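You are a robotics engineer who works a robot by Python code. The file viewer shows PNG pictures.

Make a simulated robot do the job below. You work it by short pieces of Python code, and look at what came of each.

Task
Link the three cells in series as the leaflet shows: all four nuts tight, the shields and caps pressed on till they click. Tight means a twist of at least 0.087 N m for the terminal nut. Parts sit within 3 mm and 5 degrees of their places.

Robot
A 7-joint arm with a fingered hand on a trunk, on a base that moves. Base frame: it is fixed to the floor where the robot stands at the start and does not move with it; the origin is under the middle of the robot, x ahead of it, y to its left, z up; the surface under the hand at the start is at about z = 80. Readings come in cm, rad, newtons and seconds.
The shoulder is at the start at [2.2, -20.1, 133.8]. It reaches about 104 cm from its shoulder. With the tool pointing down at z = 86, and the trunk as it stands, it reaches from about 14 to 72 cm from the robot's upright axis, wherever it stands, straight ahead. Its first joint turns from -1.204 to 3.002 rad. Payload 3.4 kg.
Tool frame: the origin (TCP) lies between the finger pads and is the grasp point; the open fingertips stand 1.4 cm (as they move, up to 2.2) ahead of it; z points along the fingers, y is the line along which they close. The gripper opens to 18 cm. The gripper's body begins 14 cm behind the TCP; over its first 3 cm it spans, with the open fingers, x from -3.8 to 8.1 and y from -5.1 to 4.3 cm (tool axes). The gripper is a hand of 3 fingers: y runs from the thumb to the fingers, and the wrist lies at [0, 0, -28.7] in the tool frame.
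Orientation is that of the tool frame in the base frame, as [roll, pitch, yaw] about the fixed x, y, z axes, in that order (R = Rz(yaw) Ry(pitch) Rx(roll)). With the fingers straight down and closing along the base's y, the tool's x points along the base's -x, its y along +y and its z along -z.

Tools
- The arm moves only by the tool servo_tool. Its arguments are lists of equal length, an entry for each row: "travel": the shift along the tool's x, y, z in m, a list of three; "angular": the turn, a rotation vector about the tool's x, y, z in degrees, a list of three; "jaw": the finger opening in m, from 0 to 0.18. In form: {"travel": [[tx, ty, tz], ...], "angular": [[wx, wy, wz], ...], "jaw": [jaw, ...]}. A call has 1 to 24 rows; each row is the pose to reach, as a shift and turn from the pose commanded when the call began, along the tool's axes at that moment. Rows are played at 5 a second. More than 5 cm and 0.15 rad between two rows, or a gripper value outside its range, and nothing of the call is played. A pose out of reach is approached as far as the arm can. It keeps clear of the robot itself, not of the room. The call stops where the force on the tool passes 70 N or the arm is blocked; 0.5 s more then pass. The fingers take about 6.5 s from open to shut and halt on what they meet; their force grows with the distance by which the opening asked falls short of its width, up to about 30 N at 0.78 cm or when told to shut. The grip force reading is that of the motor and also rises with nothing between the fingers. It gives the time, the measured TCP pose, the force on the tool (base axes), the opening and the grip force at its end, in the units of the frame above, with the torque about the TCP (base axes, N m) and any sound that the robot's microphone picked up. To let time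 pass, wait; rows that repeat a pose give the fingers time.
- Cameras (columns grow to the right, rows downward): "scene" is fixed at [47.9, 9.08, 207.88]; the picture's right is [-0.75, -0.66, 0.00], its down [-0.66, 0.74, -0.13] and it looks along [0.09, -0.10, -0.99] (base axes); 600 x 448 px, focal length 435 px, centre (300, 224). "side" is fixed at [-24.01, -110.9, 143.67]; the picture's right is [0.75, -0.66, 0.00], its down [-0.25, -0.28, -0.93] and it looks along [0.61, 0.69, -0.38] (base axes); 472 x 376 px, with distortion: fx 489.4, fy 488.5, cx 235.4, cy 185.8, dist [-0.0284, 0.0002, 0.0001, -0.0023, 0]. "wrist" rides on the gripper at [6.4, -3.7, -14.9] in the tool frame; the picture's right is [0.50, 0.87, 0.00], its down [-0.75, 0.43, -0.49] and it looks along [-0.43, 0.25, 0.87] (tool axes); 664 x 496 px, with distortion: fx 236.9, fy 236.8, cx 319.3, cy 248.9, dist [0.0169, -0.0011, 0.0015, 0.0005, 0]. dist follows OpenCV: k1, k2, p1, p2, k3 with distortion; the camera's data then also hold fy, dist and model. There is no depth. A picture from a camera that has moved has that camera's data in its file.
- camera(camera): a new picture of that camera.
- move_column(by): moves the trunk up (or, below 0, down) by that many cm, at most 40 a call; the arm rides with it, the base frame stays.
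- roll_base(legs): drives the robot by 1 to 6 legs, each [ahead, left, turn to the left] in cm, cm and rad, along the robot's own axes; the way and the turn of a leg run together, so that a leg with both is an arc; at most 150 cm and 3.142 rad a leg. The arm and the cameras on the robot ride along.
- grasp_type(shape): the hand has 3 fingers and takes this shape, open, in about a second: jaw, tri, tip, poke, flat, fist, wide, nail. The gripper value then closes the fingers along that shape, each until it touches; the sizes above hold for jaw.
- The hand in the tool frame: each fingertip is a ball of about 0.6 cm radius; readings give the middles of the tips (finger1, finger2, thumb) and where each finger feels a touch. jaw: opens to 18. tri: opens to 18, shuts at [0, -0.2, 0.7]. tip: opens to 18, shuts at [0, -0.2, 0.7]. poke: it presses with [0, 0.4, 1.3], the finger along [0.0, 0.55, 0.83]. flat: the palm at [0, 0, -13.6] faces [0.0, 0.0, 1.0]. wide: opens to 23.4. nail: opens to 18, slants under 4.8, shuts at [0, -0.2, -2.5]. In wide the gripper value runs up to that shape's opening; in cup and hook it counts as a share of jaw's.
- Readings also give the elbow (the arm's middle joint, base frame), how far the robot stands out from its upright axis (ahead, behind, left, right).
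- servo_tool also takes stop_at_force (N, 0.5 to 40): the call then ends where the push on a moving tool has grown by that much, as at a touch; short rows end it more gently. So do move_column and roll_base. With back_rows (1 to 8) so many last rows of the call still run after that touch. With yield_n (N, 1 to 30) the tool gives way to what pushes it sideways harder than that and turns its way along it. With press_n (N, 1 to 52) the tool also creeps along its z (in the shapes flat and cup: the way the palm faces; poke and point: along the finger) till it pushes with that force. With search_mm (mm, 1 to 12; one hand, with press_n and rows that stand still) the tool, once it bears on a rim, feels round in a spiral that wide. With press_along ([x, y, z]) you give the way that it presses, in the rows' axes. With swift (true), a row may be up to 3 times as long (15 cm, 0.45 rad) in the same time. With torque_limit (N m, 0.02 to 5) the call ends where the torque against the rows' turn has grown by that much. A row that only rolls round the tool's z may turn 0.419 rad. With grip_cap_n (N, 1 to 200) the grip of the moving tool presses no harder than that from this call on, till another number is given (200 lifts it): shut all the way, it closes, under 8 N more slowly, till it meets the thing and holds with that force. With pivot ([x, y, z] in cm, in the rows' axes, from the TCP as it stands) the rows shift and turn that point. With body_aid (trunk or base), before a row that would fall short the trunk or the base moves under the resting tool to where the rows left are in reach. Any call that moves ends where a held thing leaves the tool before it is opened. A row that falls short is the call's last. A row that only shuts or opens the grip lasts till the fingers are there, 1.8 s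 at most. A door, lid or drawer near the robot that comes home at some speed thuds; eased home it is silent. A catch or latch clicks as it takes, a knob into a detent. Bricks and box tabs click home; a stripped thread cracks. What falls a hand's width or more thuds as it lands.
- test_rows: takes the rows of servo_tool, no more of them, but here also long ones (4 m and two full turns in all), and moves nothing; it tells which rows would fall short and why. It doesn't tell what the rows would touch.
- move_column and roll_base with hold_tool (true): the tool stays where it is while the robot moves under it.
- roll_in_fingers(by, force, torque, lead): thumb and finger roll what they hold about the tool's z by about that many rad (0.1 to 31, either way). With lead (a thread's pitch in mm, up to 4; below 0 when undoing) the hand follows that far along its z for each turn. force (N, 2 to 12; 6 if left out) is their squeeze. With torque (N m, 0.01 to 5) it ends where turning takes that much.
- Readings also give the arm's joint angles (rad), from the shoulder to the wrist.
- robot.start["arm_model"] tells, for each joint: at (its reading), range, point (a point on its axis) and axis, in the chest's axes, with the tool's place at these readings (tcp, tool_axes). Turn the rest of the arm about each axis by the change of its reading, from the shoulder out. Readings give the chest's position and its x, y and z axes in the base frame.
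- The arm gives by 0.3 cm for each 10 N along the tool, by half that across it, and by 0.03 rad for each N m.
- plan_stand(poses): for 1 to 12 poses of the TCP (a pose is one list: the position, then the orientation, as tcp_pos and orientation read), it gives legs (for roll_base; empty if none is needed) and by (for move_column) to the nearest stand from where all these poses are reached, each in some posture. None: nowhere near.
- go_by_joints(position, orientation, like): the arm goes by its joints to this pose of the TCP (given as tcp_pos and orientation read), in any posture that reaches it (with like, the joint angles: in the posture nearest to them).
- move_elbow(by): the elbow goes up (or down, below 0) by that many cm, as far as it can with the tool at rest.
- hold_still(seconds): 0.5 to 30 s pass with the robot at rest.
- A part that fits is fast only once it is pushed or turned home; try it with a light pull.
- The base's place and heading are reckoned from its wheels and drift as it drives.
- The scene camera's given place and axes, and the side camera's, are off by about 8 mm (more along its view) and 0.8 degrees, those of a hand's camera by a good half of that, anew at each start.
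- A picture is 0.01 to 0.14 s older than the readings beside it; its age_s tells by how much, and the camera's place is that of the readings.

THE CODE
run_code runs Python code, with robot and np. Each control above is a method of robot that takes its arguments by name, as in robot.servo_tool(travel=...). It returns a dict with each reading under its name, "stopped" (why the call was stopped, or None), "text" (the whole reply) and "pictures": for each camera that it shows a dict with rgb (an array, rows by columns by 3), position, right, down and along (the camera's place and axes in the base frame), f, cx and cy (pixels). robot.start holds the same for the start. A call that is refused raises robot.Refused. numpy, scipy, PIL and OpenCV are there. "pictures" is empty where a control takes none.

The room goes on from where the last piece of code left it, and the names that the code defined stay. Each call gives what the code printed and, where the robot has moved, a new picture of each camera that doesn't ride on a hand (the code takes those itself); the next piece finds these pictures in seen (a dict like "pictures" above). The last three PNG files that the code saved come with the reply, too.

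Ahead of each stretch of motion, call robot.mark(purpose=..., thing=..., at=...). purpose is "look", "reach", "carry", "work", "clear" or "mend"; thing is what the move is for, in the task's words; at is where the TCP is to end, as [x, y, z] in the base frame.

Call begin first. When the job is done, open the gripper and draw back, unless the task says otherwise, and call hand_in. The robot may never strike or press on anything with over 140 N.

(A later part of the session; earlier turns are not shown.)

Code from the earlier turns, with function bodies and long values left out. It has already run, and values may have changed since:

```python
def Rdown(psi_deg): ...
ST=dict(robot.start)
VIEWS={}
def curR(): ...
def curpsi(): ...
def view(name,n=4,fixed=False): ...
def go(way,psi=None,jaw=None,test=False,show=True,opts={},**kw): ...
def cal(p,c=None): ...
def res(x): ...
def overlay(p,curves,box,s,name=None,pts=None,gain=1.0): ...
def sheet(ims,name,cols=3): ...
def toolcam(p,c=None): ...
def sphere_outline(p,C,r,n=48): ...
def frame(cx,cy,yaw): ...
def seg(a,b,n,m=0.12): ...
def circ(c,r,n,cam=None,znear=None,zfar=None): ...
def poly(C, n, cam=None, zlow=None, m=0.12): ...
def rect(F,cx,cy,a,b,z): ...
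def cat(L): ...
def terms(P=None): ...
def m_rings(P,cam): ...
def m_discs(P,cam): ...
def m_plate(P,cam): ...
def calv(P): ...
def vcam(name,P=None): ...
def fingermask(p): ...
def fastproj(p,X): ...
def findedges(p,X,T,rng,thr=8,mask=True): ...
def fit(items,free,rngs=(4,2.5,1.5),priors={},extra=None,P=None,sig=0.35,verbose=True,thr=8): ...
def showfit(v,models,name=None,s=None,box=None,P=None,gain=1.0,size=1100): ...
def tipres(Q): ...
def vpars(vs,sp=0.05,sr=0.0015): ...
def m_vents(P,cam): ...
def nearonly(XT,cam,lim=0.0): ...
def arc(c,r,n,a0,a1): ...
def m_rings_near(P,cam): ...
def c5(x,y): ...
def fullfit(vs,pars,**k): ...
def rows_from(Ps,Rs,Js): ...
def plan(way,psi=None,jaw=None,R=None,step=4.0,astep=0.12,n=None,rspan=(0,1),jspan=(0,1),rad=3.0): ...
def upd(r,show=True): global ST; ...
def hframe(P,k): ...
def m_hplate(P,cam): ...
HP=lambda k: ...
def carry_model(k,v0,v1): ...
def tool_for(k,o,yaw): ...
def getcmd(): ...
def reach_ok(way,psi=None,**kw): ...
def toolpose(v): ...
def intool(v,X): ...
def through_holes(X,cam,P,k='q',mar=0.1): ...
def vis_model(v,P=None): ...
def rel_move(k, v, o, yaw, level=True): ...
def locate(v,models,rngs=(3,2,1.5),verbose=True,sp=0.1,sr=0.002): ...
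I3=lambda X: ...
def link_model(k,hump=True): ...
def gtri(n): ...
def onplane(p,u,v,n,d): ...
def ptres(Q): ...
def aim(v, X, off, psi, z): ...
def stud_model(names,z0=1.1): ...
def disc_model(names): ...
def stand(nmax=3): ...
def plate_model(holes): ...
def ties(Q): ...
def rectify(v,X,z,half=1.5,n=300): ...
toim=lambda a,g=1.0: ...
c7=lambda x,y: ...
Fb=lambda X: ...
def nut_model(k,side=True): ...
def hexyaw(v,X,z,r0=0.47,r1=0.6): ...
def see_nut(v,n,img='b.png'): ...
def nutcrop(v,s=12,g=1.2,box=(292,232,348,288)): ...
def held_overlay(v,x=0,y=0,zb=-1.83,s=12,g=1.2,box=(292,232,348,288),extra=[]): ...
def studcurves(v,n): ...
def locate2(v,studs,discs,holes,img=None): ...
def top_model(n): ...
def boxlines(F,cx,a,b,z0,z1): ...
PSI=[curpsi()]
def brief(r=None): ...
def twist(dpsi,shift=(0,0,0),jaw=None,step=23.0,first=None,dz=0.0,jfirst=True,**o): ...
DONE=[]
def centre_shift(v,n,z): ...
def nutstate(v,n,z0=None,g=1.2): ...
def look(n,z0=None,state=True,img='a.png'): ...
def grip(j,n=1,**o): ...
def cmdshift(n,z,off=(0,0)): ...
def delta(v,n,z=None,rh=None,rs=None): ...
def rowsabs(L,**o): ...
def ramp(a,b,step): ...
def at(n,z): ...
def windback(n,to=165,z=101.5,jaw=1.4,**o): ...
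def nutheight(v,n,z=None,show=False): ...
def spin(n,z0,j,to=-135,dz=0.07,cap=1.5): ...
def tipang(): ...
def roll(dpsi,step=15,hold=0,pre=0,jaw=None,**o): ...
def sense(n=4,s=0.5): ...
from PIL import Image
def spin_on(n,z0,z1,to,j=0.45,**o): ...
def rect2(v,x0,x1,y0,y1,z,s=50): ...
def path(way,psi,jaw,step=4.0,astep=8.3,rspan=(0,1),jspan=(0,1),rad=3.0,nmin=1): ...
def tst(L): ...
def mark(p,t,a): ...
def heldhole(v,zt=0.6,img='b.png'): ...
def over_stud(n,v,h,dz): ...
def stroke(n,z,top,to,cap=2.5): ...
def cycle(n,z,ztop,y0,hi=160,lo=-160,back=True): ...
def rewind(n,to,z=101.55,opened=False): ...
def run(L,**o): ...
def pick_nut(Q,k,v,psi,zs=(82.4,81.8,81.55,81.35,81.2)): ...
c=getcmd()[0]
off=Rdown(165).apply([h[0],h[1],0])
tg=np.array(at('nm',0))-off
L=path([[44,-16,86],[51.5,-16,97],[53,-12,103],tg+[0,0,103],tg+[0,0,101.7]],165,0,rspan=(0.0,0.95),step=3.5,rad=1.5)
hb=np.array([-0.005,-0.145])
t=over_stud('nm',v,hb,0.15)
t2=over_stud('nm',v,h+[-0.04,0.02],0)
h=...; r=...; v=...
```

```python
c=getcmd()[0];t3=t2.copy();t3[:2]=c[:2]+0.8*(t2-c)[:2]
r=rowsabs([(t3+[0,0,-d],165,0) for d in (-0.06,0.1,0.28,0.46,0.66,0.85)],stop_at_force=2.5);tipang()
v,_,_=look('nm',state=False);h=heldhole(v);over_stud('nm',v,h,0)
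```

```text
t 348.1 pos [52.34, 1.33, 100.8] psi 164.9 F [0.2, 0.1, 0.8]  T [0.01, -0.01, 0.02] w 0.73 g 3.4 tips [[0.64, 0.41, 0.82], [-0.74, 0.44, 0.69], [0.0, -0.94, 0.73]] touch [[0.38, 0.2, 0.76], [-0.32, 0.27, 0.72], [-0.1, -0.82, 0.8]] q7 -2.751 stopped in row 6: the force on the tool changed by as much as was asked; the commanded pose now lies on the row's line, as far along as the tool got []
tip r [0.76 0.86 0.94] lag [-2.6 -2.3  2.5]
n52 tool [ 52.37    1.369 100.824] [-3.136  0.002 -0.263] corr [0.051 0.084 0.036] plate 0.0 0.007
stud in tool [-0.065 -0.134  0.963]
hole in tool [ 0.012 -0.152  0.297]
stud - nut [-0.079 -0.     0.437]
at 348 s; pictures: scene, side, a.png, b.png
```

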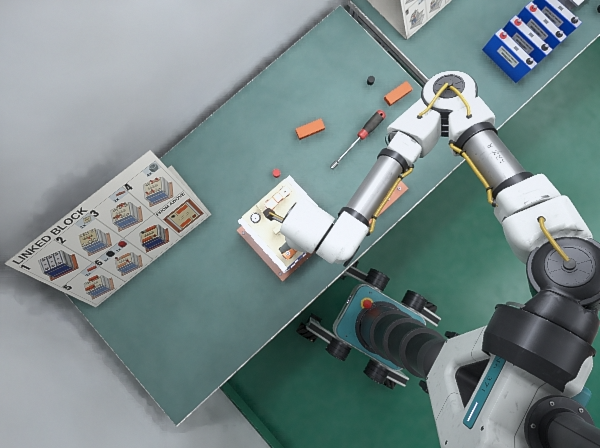

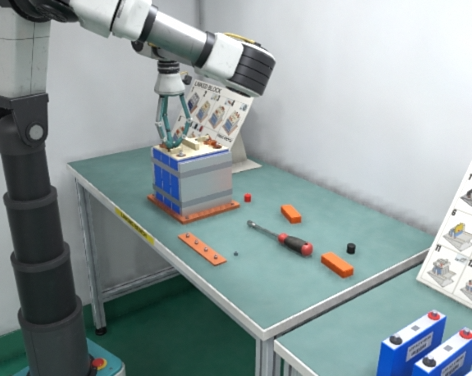

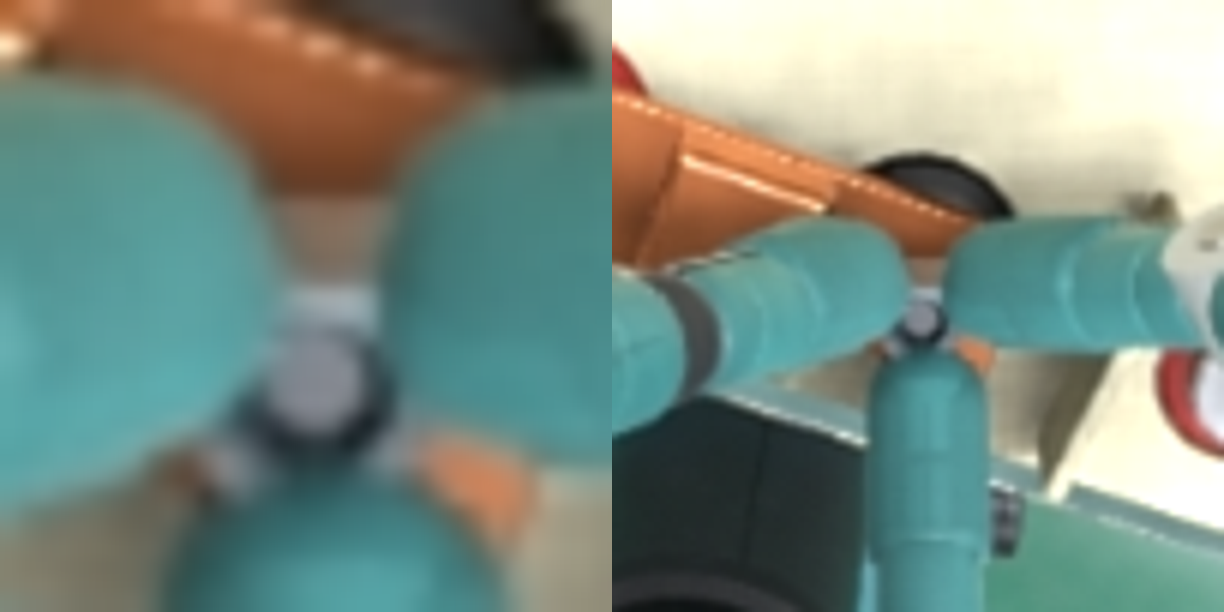

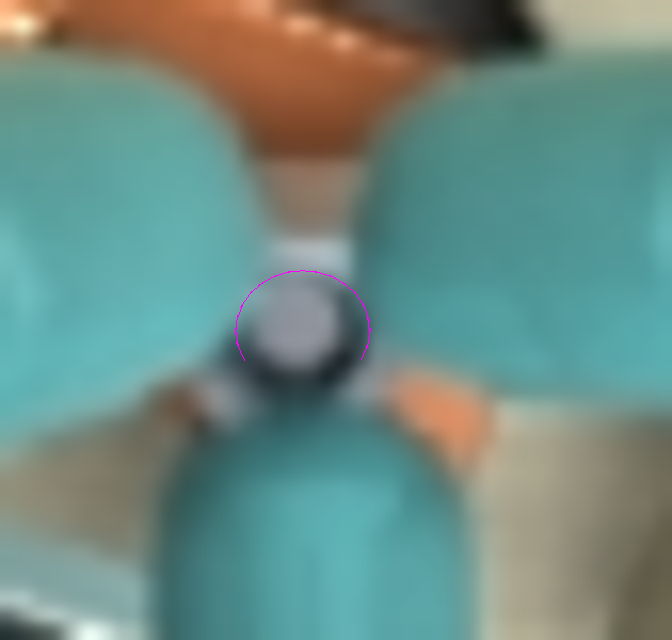

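```python
mark('work','third nut',at('nm',100.7))
A=ramp(157,-150,20)
r=rowsabs([(at('nm',100.84),157,0.45)]+[(at('nm',100.84),a,0.45) for a in A],torque_limit=0.08,grip_cap_n=1.5);tipang()
assert not r['stopped'] and 'out of reach' not in r['text']
r=windback('nm',to=168,z=101.65,jaw=1.4,grip_cap_n=8);assert not r['stopped']
v,zt,y=look('nm',100.05);nutheight(v,'nm',100.05)
```

```text
t 352.1 pos [52.37, 1.34, 100.85] psi -149.8 F [1.3, 0.8, 0.3]  T [0.04, -0.01, 0.0] w 0.68 g 1.7 tips [[0.83, 0.37, 0.79], [-0.82, 0.49, 0.79], [-0.1, -1.19, 0.72]] touch [[0.31, 0.18, 0.8], [-0.34, 0.06, 0.82], [0.07, -0.84, 0.8]] q7 2.688  []
tip r [0.91 0.96 1.19] lag [ 6.  -2.1  7.3]
t 355.9 pos [52.3, 1.48, 101.63] psi 168.1 F [0.7, -1.1, -0.3]  T [0.0, 0.0, 0.03] w 1.42 g 0.2 tips [[1.2, 0.61, 0.79], [-1.17, 0.65, 0.77], [0.02, -1.27, 0.64]] touch None q7 -2.698  []
n53 tool [ 52.311   1.381 101.674] [ 3.14   0.003 -0.212] corr [-0.076  0.016  0.134] plate 0.002 0.003
nut top 100.052 yaw 10.6 (harmonic 6.6 2.6) r 0.500; stud in tool [ 0.006 -0.146  1.812]
n53 top by stud 100.022  by plate 100.053  yaw 10.7  cross -0.005
at 356 s; pictures: scene, side, a.png
```

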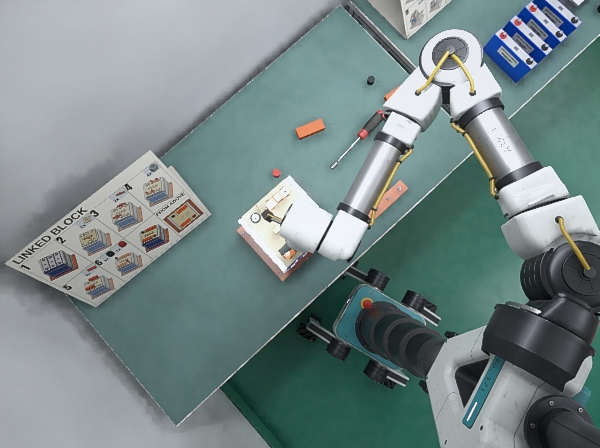

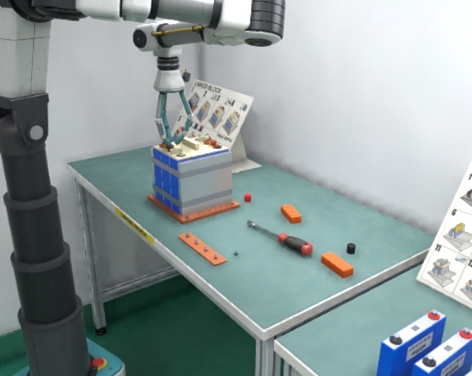

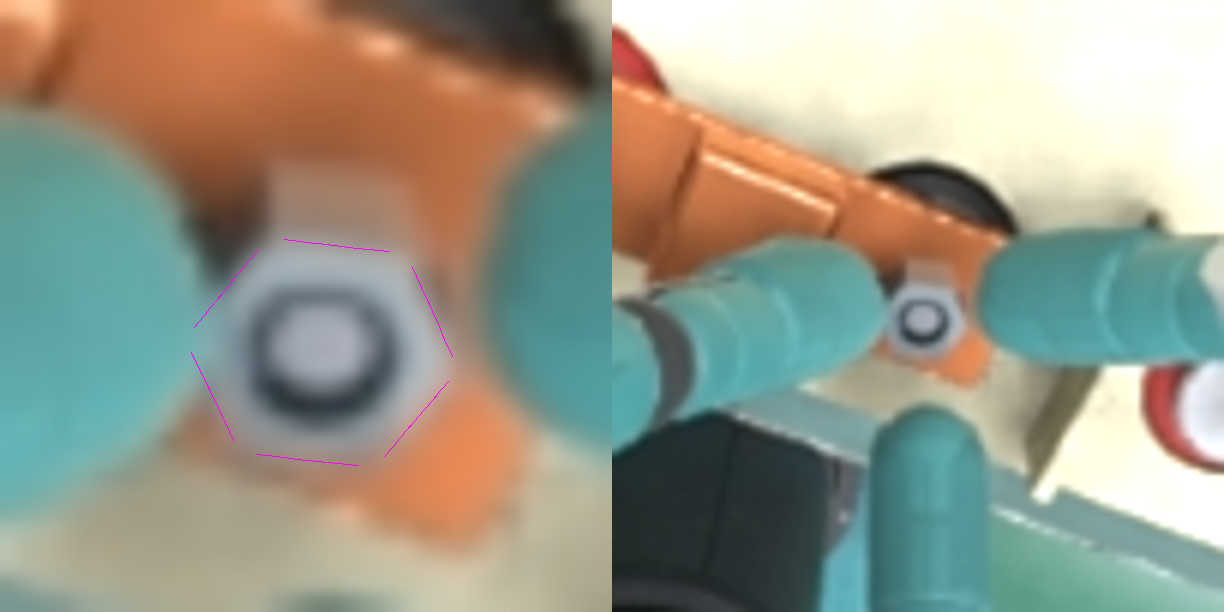

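```python
def rundown(n,thing,hi,lo,zs=(100.9,100.82,100.74,100.64)):
    r=run([(at(n,101.55),PSI[0],0.45)]*2,grip_cap_n=8)
    for i,z0 in enumerate(zs):
        r=spin(n,z0,0.45,to=lo);tipang();assert not r['stopped'] and r['ft_force'][2]>0 and 'out of reach' not in r['text'] and r.get('touch')
        if i<len(zs)-1: r=rewind(n,hi)
    mark('clear',thing,at(n,101.8))
    r=run([(at(n,101.4),lo,1.4),(at(n,101.8),lo,1.8)],grip_cap_n=8)
    v,zt,y=look(n,99.75);nutheight(v,n,99.75);return v
v=rundown('nm','third nut',172,-152)
print(ST['joint angles'],ST['elbow'])
```

```text
t 356.7 pos [52.39, 1.4, 101.62] psi 168.1 F [-0.5, -0.8, 0.1]  T [0.0, -0.03, -0.02] w 0.42 g 0.0 tips [[0.72, 0.47, 0.7], [-0.69, 0.41, 0.78], [-0.01, -0.82, 0.72]] touch None q7 -2.7  []
t 361.1 pos [52.34, 1.68, 100.98] psi -152.0 F [-2.1, 0.5, 3.5]  T [0.0, 0.02, -0.01] w 0.32 g 0.0 tips [[0.81, 0.47, 0.84], [-0.75, 0.38, 0.72], [0.08, -0.9, 0.86]] touch [[0.44, 0.26, 0.98], [-0.43, 0.23, 1.01], [0.0, -0.59, 0.98]] q7 2.717  []
tip r [0.94 0.84 0.9 ] lag [-0.1 -6.1 -2.6]
t 365.0 pos [52.4, 1.48, 101.43] psi 172.2 F [-0.3, -0.8, -0.5]  T [-0.02, 0.0, -0.01] w 0.57 g 0.0 tips [[0.75, 0.45, 0.76], [-0.68, 0.45, 0.68], [-0.05, -0.87, 0.72]] touch None q7 -2.765  []
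t 369.3 pos [52.3, 1.5, 100.9] psi -152.0 F [-0.8, 0.2, 6.8]  T [0.03, 0.02, 0.01] w 0.6 g 0.1 tips [[0.57, 0.53, 0.55], [-0.68, 0.45, 0.68], [-0.05, -0.87, 0.72]] touch [[0.37, 0.24, 1.13], [-0.53, 0.19, 0.97], [0.1, -0.61, 1.04]] q7 2.731  []
tip r [0.78 0.82 0.87] lag [-12.9   0.5   5.8]
t 373.2 pos [52.33, 1.3, 101.46] psi 172.0 F [-0.2, -0.2, -0.1]  T [-0.01, 0.0, 0.02] w 0.54 g 0.0 tips [[0.64, 0.35, 0.7], [-0.68, 0.45, 0.68], [-0.05, -0.87, 0.72]] touch None q7 -2.765  []
t 377.5 pos [52.42, 1.61, 100.8] psi -151.9 F [0.1, 0.2, 5.2]  T [0.05, 0.04, -0.01] w 0.38 g 0.1 tips [[0.64, 0.35, 0.7], [-0.68, 0.45, 0.68], [0.06, -0.83, 0.79]] touch [[0.31, 0.32, 1.15], [-0.57, 0.26, 1.1], [0.01, -0.45, 1.1]] q7 2.707  []
tip r [0.73 0.82 0.83] lag [ 1.3  0.5 -1.6]
t 381.4 pos [52.4, 1.56, 101.47] psi 172.0 F [0.1, -0.1, 0.1]  T [-0.02, -0.02, 0.0] w 0.53 g 0.0 tips [[0.64, 0.35, 0.7], [-0.68, 0.45, 0.68], [-0.06, -0.85, 0.76]] touch None q7 -2.763  []
t 385.8 pos [52.3, 1.52, 100.77] psi -151.9 F [-1.4, -0.6, 5.9]  T [0.03, 0.01, 0.02] w 0.46 g 0.0 tips [[0.74, 0.49, 0.69], [-0.77, 0.4, 0.86], [-0.06, -0.85, 0.76]] touch [[0.37, 0.41, 1.02], [-0.46, 0.19, 1.08], [0.1, -0.69, 1.07]] q7 2.721  []
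tip r [0.89 0.87 0.85] lag [-3.5 -5.5  6.5]
t 386.8 pos [52.38, 1.5, 101.71] psi -152.0 F [-1.0, 0.8, -0.2]  T [0.0, 0.0, -0.04] w 2.02 g 0.1 tips [[1.32, 0.74, 0.65], [-1.3, 0.79, 0.74], [-0.01, -1.59, 0.77]] touch None q7 2.733  []
n54 tool [ 52.417   1.349 101.694] [ 3.139 -0.003  0.489] corr [-0.004  0.041  0.002] plate 0.001 -0.014
nut top 99.743 yaw 7.6 (harmonic 7.8 8.0) r 0.512; stud in tool [ 0.008 -0.192  1.832]
n54 top by stud 99.833  by plate 99.744  yaw 7.6  cross 0.000
[0.836, 0.681, -1.187, 2.313, 1.065, -1.845, 2.733] [45.29, -33.41, 122.64]
at 387 s; pictures: scene, side, a.png
```

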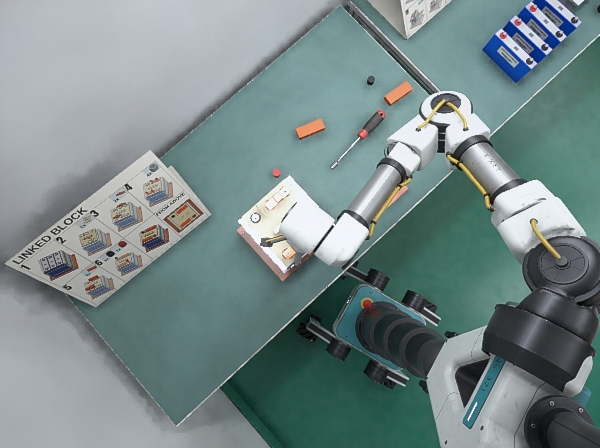

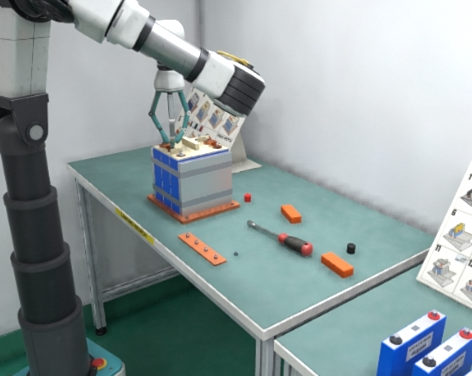

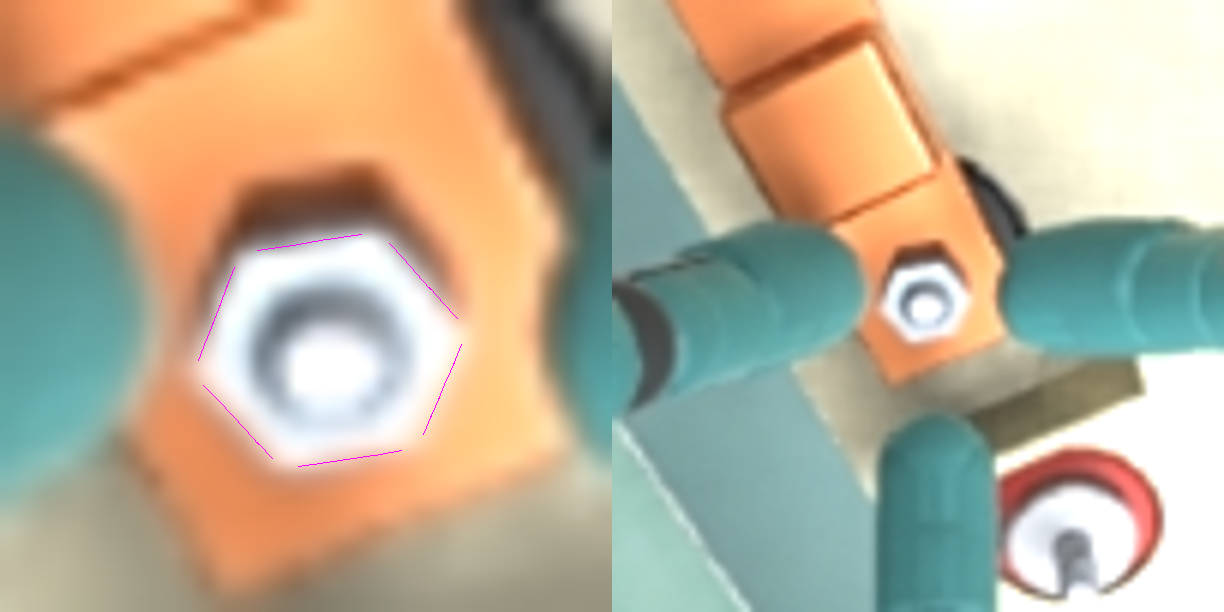

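```python
DONE.append('nm')
L=path([[53,0,102.6],[54.5,-14,102.4],[49.5,-29,92],[47.6,-31.33,83.2]],-28.5,1.9,rspan=(0.02,0.95))
assert tst(L)
mark('reach','fourth nut',[47.61,-31.35,81.4])
r=run(L,grip_cap_n=8)
view('a1');Q=see_nut('a1','A');print(toolpose('a1')[0],getcmd()[0],ST['joint angles'],ST['elbow'])
```

```text
17 every row is in reach
fingertips at the last pose, as now bent (base frame): [[46.8, -30.0, 82.4], [49.1, -31.2, 82.4], [46.8, -32.7, 82.4]]
t 390.8 pos [47.44, -31.33, 83.11] psi -28.3 F [-0.4, -0.4, 0.1]  T [0.01, 0.02, 0.03] w 1.98 g 0.1 tips [[1.23, 0.71, 0.68], [-1.3, 0.79, 0.74], [-0.01, -1.59, 0.77]] touch None q7 0.112  []
NAx=47.538(0.009) NAy=-31.408(0.009) NAyaw=0.017(0.073)
[('a1', 'nutNA', 34, 0.25)]
in tool [-0.071 -0.053  3.216] yaw 0.9747945278194352 (np.float64(3.3), np.float64(10.8))
[ 47.504 -31.334  83.246] [ 47.558 -31.294  83.13 ] [0.433, 1.419, -1.384, 2.157, 0.799, -0.937, 0.112] [28.78, -53.04, 135.14]
at 391 s; pictures: scene, side, b.png
```

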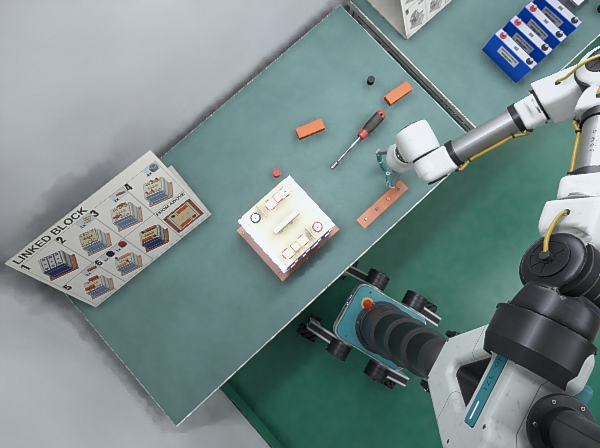

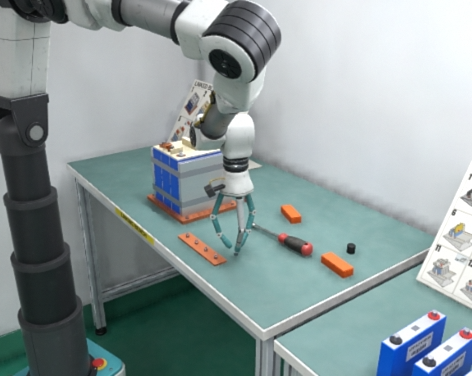

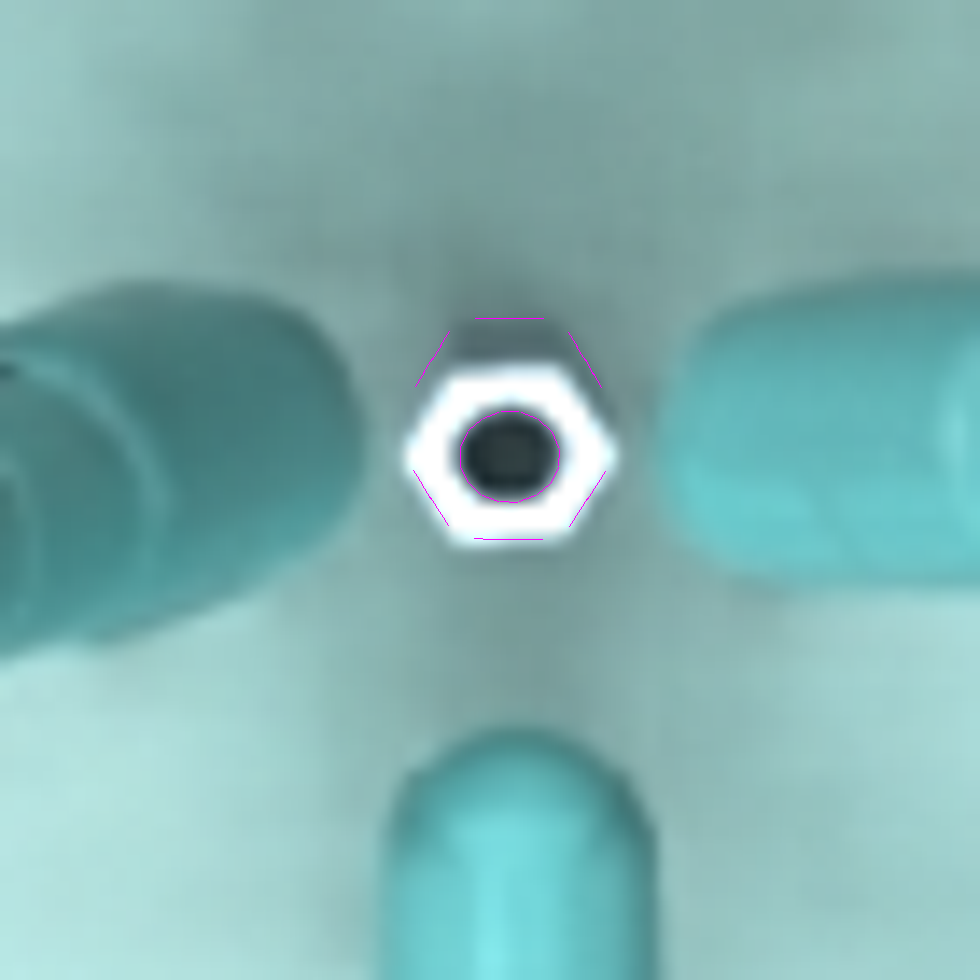

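```python
t=pick_nut(Q,'A','a1',-28)
c=getcmd()[0];print(c)
assert ST['tcp_pos'][2]<81.6
c[2]=min(c[2],81.5)
r=run([(c+[0,0,-0.06],-28,0)]*2,grip_cap_n=3.5);tipang()
assert r['grasp_force']>2 and r['gripper_width']>0.5 and all(r['touch'])
mark('carry','fourth nut',at('fr',100.75))
r=run([(c+d,-28,0) for d in ([0,0,0.45],[0.1,0.1,1.2],[0.4,0.4,2.2])]);tipang()
view('a2');h=heldhole('a2')
off=Rdown(158).apply([h[0],h[1],0]);tg=np.array(at('fr',0))-off
L=path([[52,-27,92],[60,-15,103],tg+[0,0,103],tg+[0,0,101.6]],158,0,rspan=(0.0,0.96),step=3.5,rad=1.5)
print(len(L));tst(L)
Image.fromarray(VIEWS['a2']['rgb'].astype(np.uint8)).resize((1328,992),Image.LANCZOS).save('a.png')
```

```text
t 392.7 pos [47.7, -31.45, 81.37] psi -27.9 F [-0.2, -0.5, 1.4]  T [0.0, 0.02, 0.0] w 1.56 g 0.1 tips [[1.22, 0.71, 0.67], [-1.26, 0.72, 0.68], [0.0, -1.48, 0.74]] touch [[1.26, 0.65, 1.42], None, None] q7 0.106 stopped in row 5: the force on the tool changed by as much as was asked; the commanded pose now lies on the row's line, as far along as the tool got []
tip r [1.41 1.45 1.48] lag [-0.2 -3.3  2.5]
[ 47.563 -31.412  81.497]
t 393.7 pos [47.44, -31.45, 81.47] psi -27.8 F [1.6, 0.4, 4.0]  T [-0.03, 0.02, 0.0] w 0.58 g 3.5 tips [[0.75, 0.55, 0.73], [-0.91, 0.51, 0.77], [0.04, -0.99, 0.72]] touch [[0.52, 0.29, 0.86], [-0.55, 0.32, 1.01], [0.03, -0.52, 0.77]] q7 0.11  []
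tip r [0.93 1.04 0.99] lag [-6.3 -3.7  0.2]
t 394.9 pos [48.01, -31.02, 83.53] psi -27.9 F [0.1, -0.3, 0.0]  T [-0.01, 0.03, 0.02] w 0.58 g 3.5 tips [[0.75, 0.55, 0.73], [-0.91, 0.51, 0.77], [0.04, -0.99, 0.72]] touch [[0.36, 0.33, 0.68], [-0.46, 0.16, 0.69], [0.02, -0.56, 0.65]] q7 0.103  []
tip r [0.93 1.04 0.99] lag [-6.3 -3.7  0.2]
hole in tool [-0.008 -0.023  0.303]
24
24 every row is in reach
fingertips at the last pose, as now bent (base frame): [[64.5, -5.5, 100.8], [62.9, -4.9, 100.8], [64.3, -3.9, 100.8]]
at 395 s; pictures: scene, side, b.png, a.png
```

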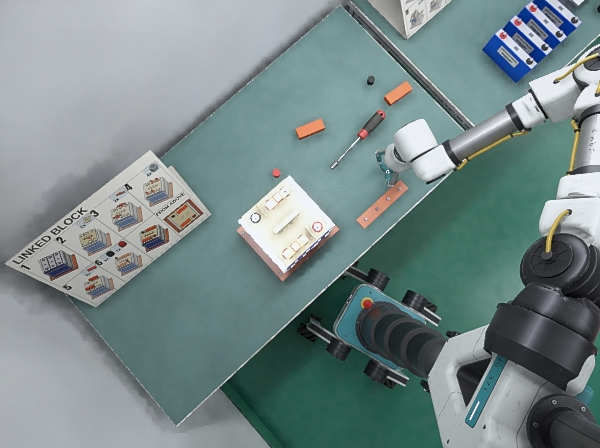

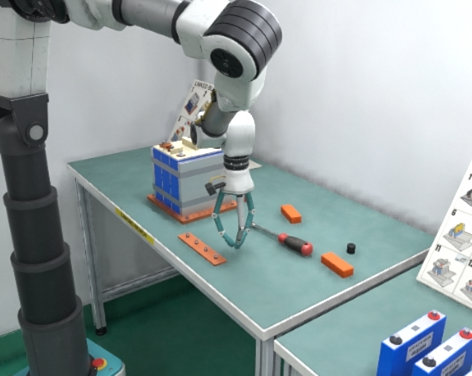

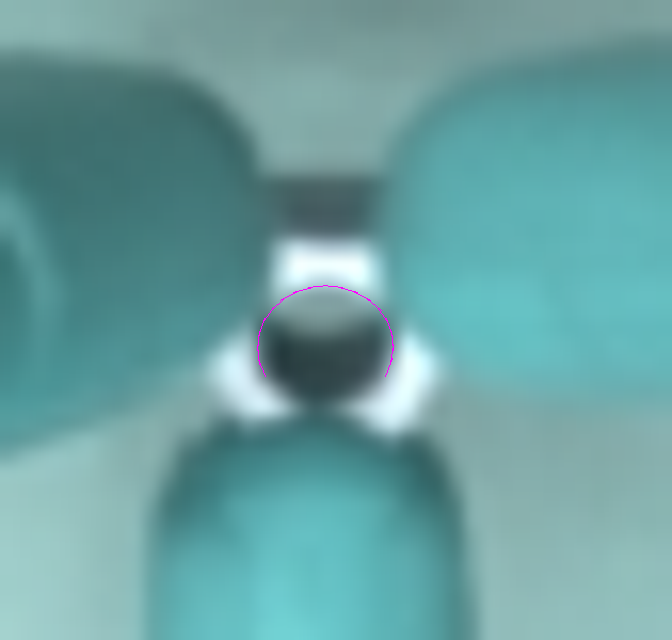

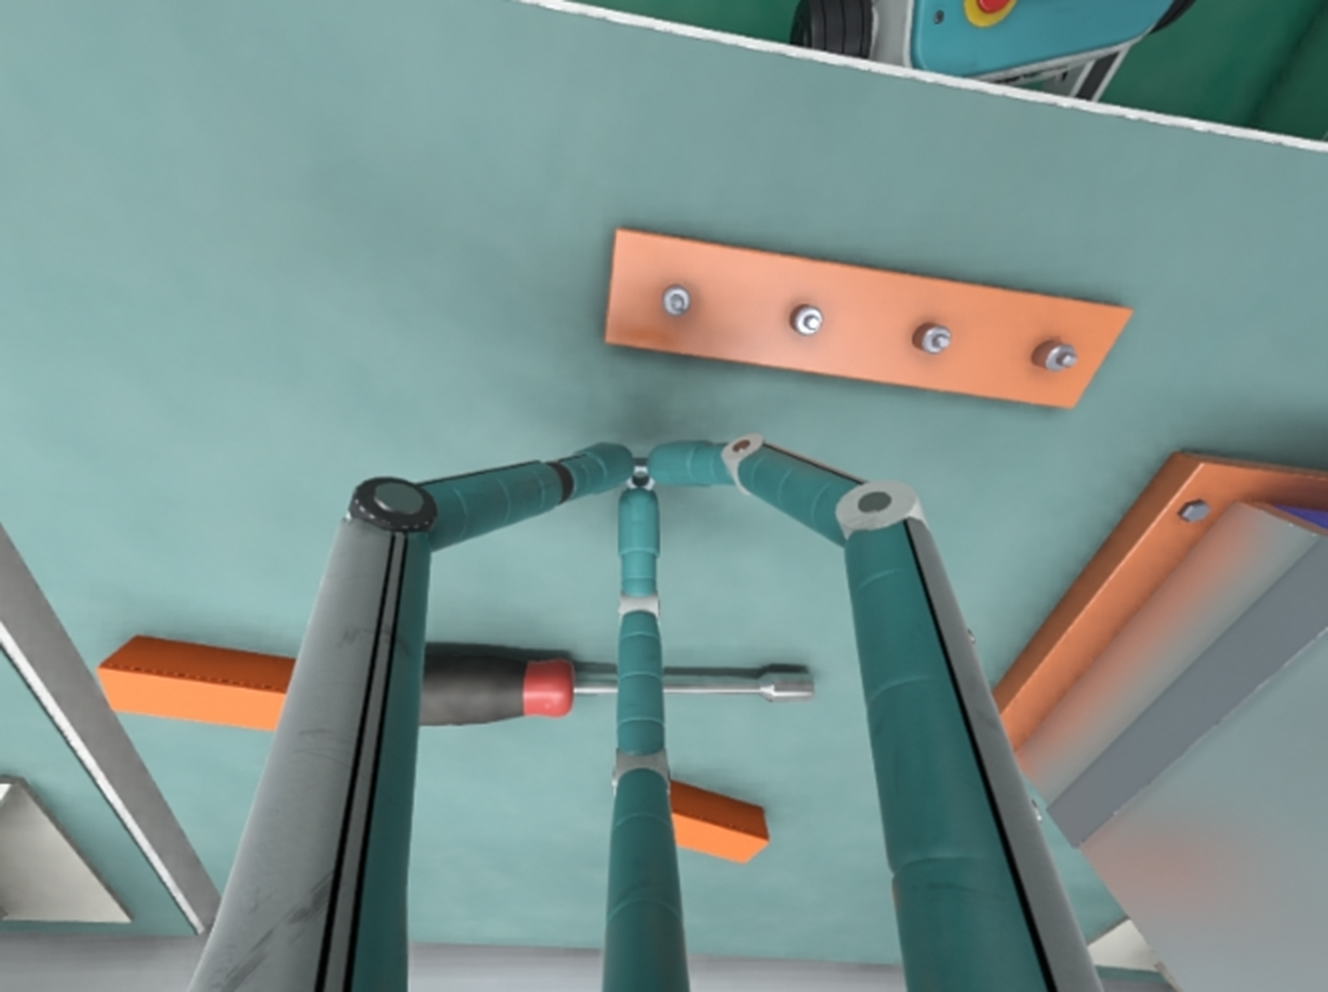

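```python
L=path([[52,-27,92],[60,-15,103],tg+[0,0.04,103],tg+[0,0.06,101.5]],155,0,rspan=(0.0,0.96),step=3.5,rad=1.5)
r=run(L);tipang()
v,_,_=look('fr',state=False);h=heldhole(v);t2=over_stud('fr',v,h,0)
```

```text
t 400.3 pos [64.07, -4.7, 101.51] psi 155.0 F [-1.4, 1.0, -0.7]  T [-0.01, 0.02, 0.01] w 0.62 g 3.5 tips [[0.75, 0.55, 0.73], [-0.82, 0.37, 0.69], [0.04, -0.99, 0.72]] touch [[0.38, 0.29, 0.76], [-0.51, 0.15, 0.71], [0.03, -0.47, 0.67]] q7 -2.89  []
tip r [0.93 0.9  0.99] lag [-6.3 -8.7  0.2]
n55 tool [ 64.009  -4.762 101.466] [-3.138 -0.002 -0.437] corr [-0.108  0.071  0.076] plate 0.051 -0.001
stud in tool [-0.073 -0.028  1.604]
hole in tool [ 0.042 -0.019  0.291]
stud - nut [-0.101  0.057 -0.204]
at 400 s; pictures: scene, side, a.png, b.png
```

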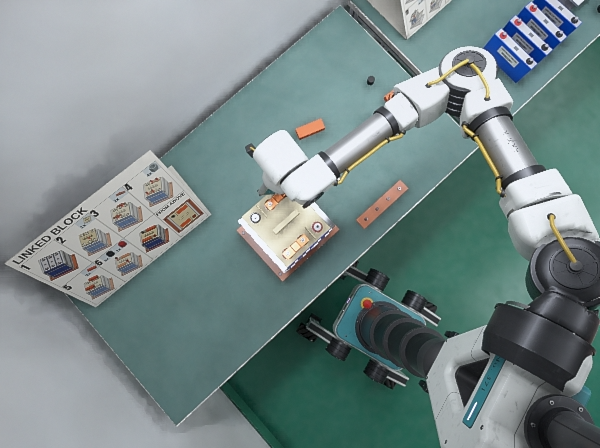

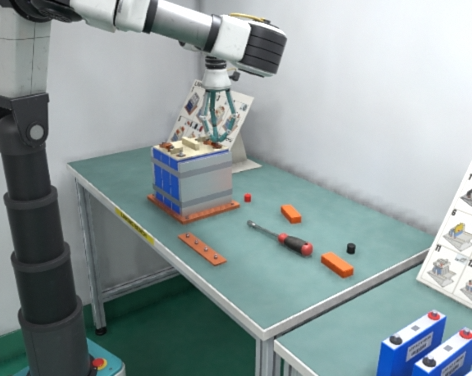

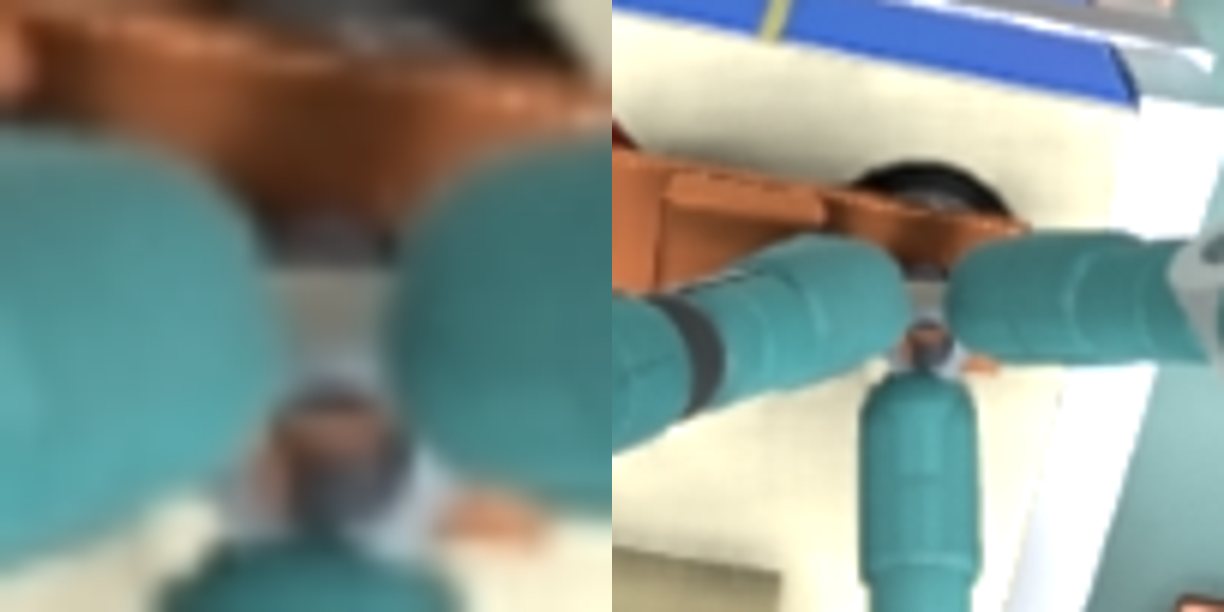

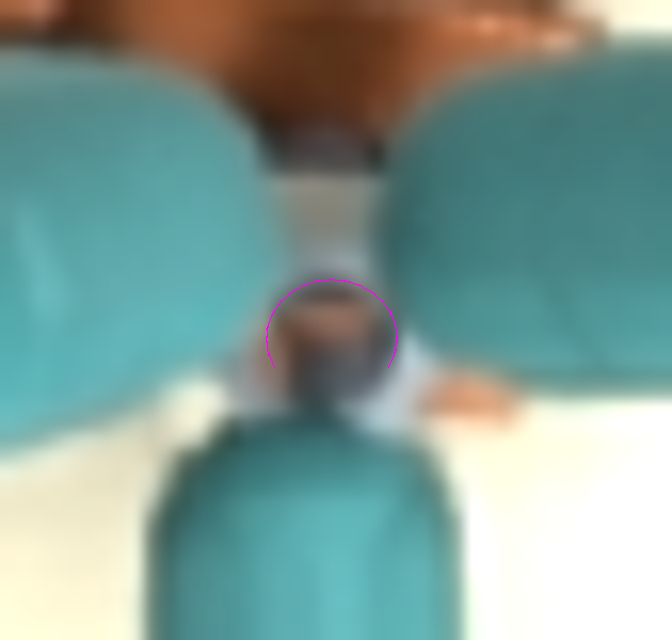

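```python
t2=over_stud('fr',v,[-0.02,0.0],0)
r=rowsabs([(t2+[0,0,-d],155,0) for d in (-0.04,0.12,0.3,0.48,0.66,0.85)],stop_at_force=2.5);tipang()
v,_,_=look('fr',state=False);h=heldhole(v);over_stud('fr',v,h,0)
```

```text
stud - nut [-0.036  0.048 -0.204]
t 402.2 pos [64.04, -4.68, 100.7] psi 154.8 F [1.2, -0.4, 1.2]  T [0.04, 0.02, -0.01] w 0.63 g 3.7 tips [[0.75, 0.55, 0.73], [-0.93, 0.55, 0.69], [0.04, -0.99, 0.72]] touch [[0.4, 0.29, 0.76], [-0.48, 0.11, 0.66], [-0.1, -0.65, 0.79]] q7 -2.892 stopped in row 6: the force on the tool changed by as much as was asked; the commanded pose now lies on the row's line, as far along as the tool got []
tip r [0.93 1.08 0.99] lag [-6.3 -2.4  0.2]
n56 tool [ 63.98   -4.733 100.725] [-3.138 -0.002 -0.438] corr [-0.109  0.137  0.12 ] plate 0.026 -0.013
stud in tool [-0.032 -0.016  0.863]
hole in tool [-0.097  0.023  0.306]
stud - nut [0.073 0.007 0.537]
at 402 s; pictures: scene, side, a.png, b.png
```

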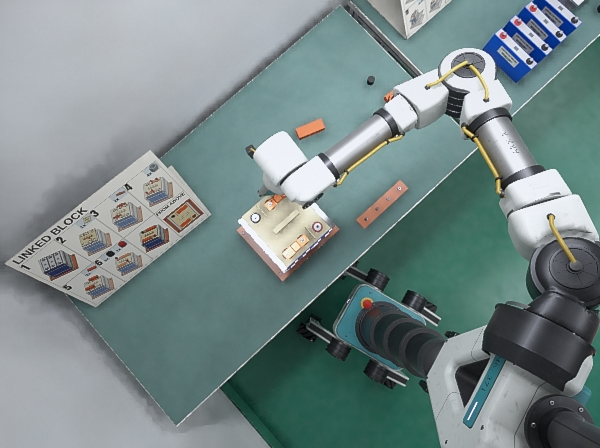

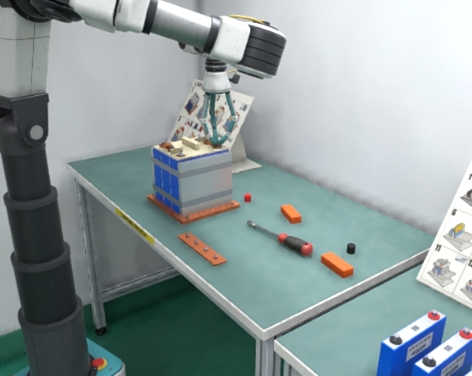

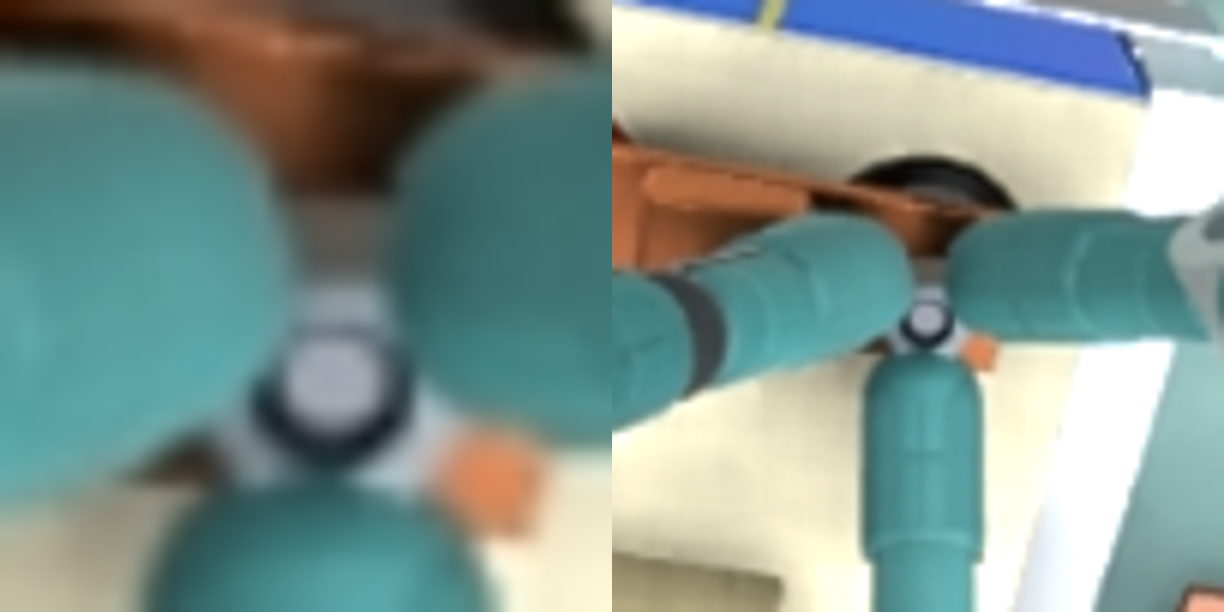

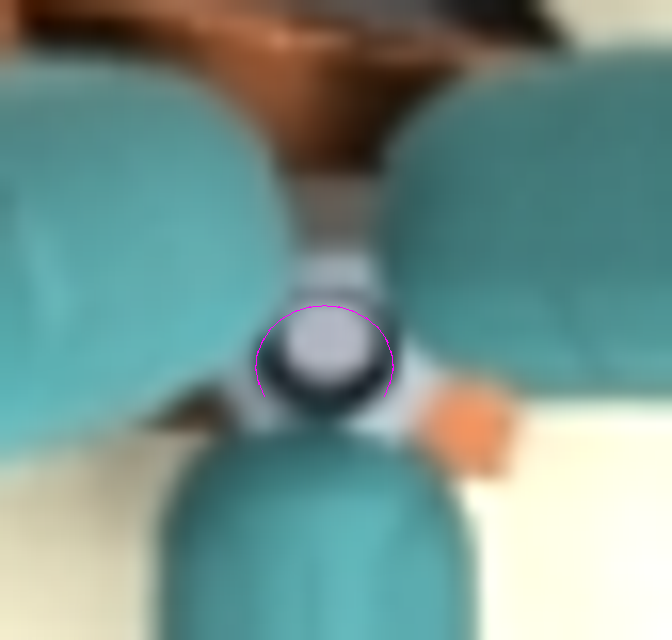

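```python
mark('work','fourth nut',at('fr',100.7))
A=ramp(147,-170,20)
r=rowsabs([(at('fr',100.76),147,0.45)]+[(at('fr',100.78),a,0.45) for a in A],torque_limit=0.08,grip_cap_n=2);tipang()
assert not r['stopped'] and 'out of reach' not in r['text']
r=rewind('fr',155,z=101.65)
zs=(100.9,100.82,100.74,100.64)
for i,z0 in enumerate(zs):
    r=spin('fr',z0,0.45,to=-170);tipang();assert not r['stopped'] and 0<r['ft_force'][2]<11 and 'out of reach' not in r['text'] and r.get('touch')
    if i<len(zs)-1: r=rewind('fr',155)
mark('clear','fourth nut',at('fr',101.8))
r=run([(at('fr',101.4),-170,1.4),(at('fr',101.8),-170,1.8)],grip_cap_n=8)
v,zt,y=look('fr',99.75);nutheight(v,'fr',99.75);print(ST['text'])
```

```text
t 406.3 pos [63.93, -4.56, 100.87] psi -170.0 F [-1.6, 1.2, 0.9]  T [0.01, 0.03, 0.0] w 0.6 g 2.3 tips [[0.83, 0.52, 0.8], [-0.82, 0.38, 0.76], [0.0, -0.92, 0.79]] touch [[0.32, 0.28, 0.83], [-0.52, 0.11, 0.86], [0.13, -0.82, 0.72]] q7 2.66  []
tip r [0.98 0.9  0.92] lag [-2.1 -8.1  2.5]
t 410.2 pos [63.95, -4.86, 101.6] psi 155.1 F [-0.9, -0.2, -0.1]  T [0.0, -0.02, -0.01] w 0.39 g 0.0 tips [[0.81, 0.41, 0.69], [-0.79, 0.42, 0.64], [-0.04, -0.91, 0.76]] touch None q7 -2.875  []
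t 414.6 pos [63.86, -4.7, 100.99] psi -170.0 F [0.1, 0.7, 2.1]  T [0.04, 0.01, 0.03] w 0.88 g 1.8 tips [[0.81, 0.41, 0.69], [-0.8, 0.42, 0.73], [-0.07, -0.96, 0.59]] touch [[0.32, 0.3, 1.05], [-0.5, 0.25, 0.96], [-0.01, -0.63, 1.0]] q7 2.677  []
tip r [0.91 0.9  0.96] lag [ 3.2 -5.3  6.7]
t 418.4 pos [63.88, -4.72, 101.51] psi 155.0 F [0.5, 0.3, 0.0]  T [-0.04, 0.01, -0.02] w 0.43 g 0.0 tips [[0.81, 0.41, 0.69], [-0.7, 0.42, 0.73], [-0.08, -0.92, 0.79]] touch None q7 -2.866  []
t 422.8 pos [63.84, -4.72, 100.78] psi -169.8 F [0.5, 1.1, 3.6]  T [0.02, 0.0, -0.01] w 0.44 g 0.1 tips [[0.81, 0.41, 0.69], [-0.7, 0.42, 0.73], [0.07, -0.82, 0.68]] touch [[0.45, 0.25, 1.09], [-0.49, 0.2, 1.08], [0.12, -0.5, 1.08]] q7 2.665  []
tip r [0.91 0.82 0.82] lag [ 3.2 -2.  -2.4]
t 426.6 pos [63.99, -4.67, 101.57] psi 154.8 F [0.4, -0.7, 0.7]  T [0.0, -0.01, 0.01] w 0.48 g 0.1 tips [[0.74, 0.48, 0.71], [-0.7, 0.42, 0.73], [0.0, -0.93, 0.71]] touch None q7 -2.866  []
t 431.1 pos [63.99, -4.72, 100.75] psi -169.7 F [-0.2, 0.3, 3.5]  T [0.0, -0.02, 0.02] w 0.69 g 1.8 tips [[0.76, 0.51, 0.71], [-0.78, 0.49, 0.74], [0.03, -0.8, 0.66]] touch [[0.33, 0.3, 0.91], [-0.54, 0.25, 1.02], [-0.04, -0.53, 1.02]] q7 2.656  []
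tip r [0.92 0.92 0.8 ] lag [-3.9 -0.9  0.4]
t 435.0 pos [63.94, -4.7, 101.5] psi 155.2 F [-0.2, 0.9, -0.3]  T [0.0, -0.02, -0.03] w 0.42 g 0.2 tips [[0.66, 0.41, 0.73], [-0.77, 0.42, 0.73], [-0.03, -0.91, 0.65]] touch None q7 -2.873  []
t 439.3 pos [63.92, -4.69, 100.82] psi -169.9 F [-0.7, -0.8, 2.8]  T [-0.04, -0.02, 0.02] w 0.72 g 1.7 tips [[0.65, 0.28, 0.68], [-0.71, 0.42, 0.6], [-0.03, -0.91, 0.65]] touch [[0.38, 0.21, 1.1], [-0.51, 0.19, 1.12], [0.07, -0.54, 1.16]] q7 2.667  []
tip r [0.71 0.82 0.91] lag [ 6.7 -2.4  4.4]
t 440.3 pos [63.94, -4.66, 101.84] psi -169.9 F [0.2, 0.9, 0.3]  T [0.01, 0.0, -0.03] w 1.76 g 0.0 tips [[1.23, 0.71, 0.67], [-1.24, 0.65, 0.79], [-0.02, -1.52, 0.63]] touch None q7 2.676  []
n57 tool [ 63.987  -4.861 101.824] [-3.138 -0.001  0.177] corr [-0.11   0.174  0.125] plate 0.029 -0.017
nut top 99.764 yaw 56.1 (harmonic 55.6 6.0) r 0.508; stud in tool [-0.001 -0.152  1.962]
n57 top by stud 99.797  by plate 99.763  yaw 56.4  cross -0.009
time: 440.3
tcp_pos: [63.94, -4.66, 101.84]
orientation: [-3.138, -0.001, 0.177]
ft_force: [0.2, 0.9, 0.3]
torque: [0.01, 0.0, -0.03]
gripper_width: 1.76
grasp_force: 0.0
shape: tip
fingertips: [[1.23, 0.71, 0.67], [-1.24, 0.65, 0.79], [-0.02, -1.52, 0.63]]
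joint angles: [0.806, 0.717, -0.976, 2.035, 1.08, -1.831, 2.676]
elbow: [44.64, -34.9, 123.15]
joints allow a turn about the tool's z of: [0.349, -5.76]
trunk travel left (down, up): [-53.6, 0.7]
robot x, y, heading: [10.51, 2.51, 0.202]
stands out: [59.1, 27.0, 27.0, 52.1]
chest position: [11.49, 1.9, 142.84]
chest axes: [[0.9797, 0.2003, -0.0021], [-0.2003, 0.9797, 0.0041], [0.0029, -0.0036, 1.0]]
at 440 s; pictures: scene, side, a.png
```

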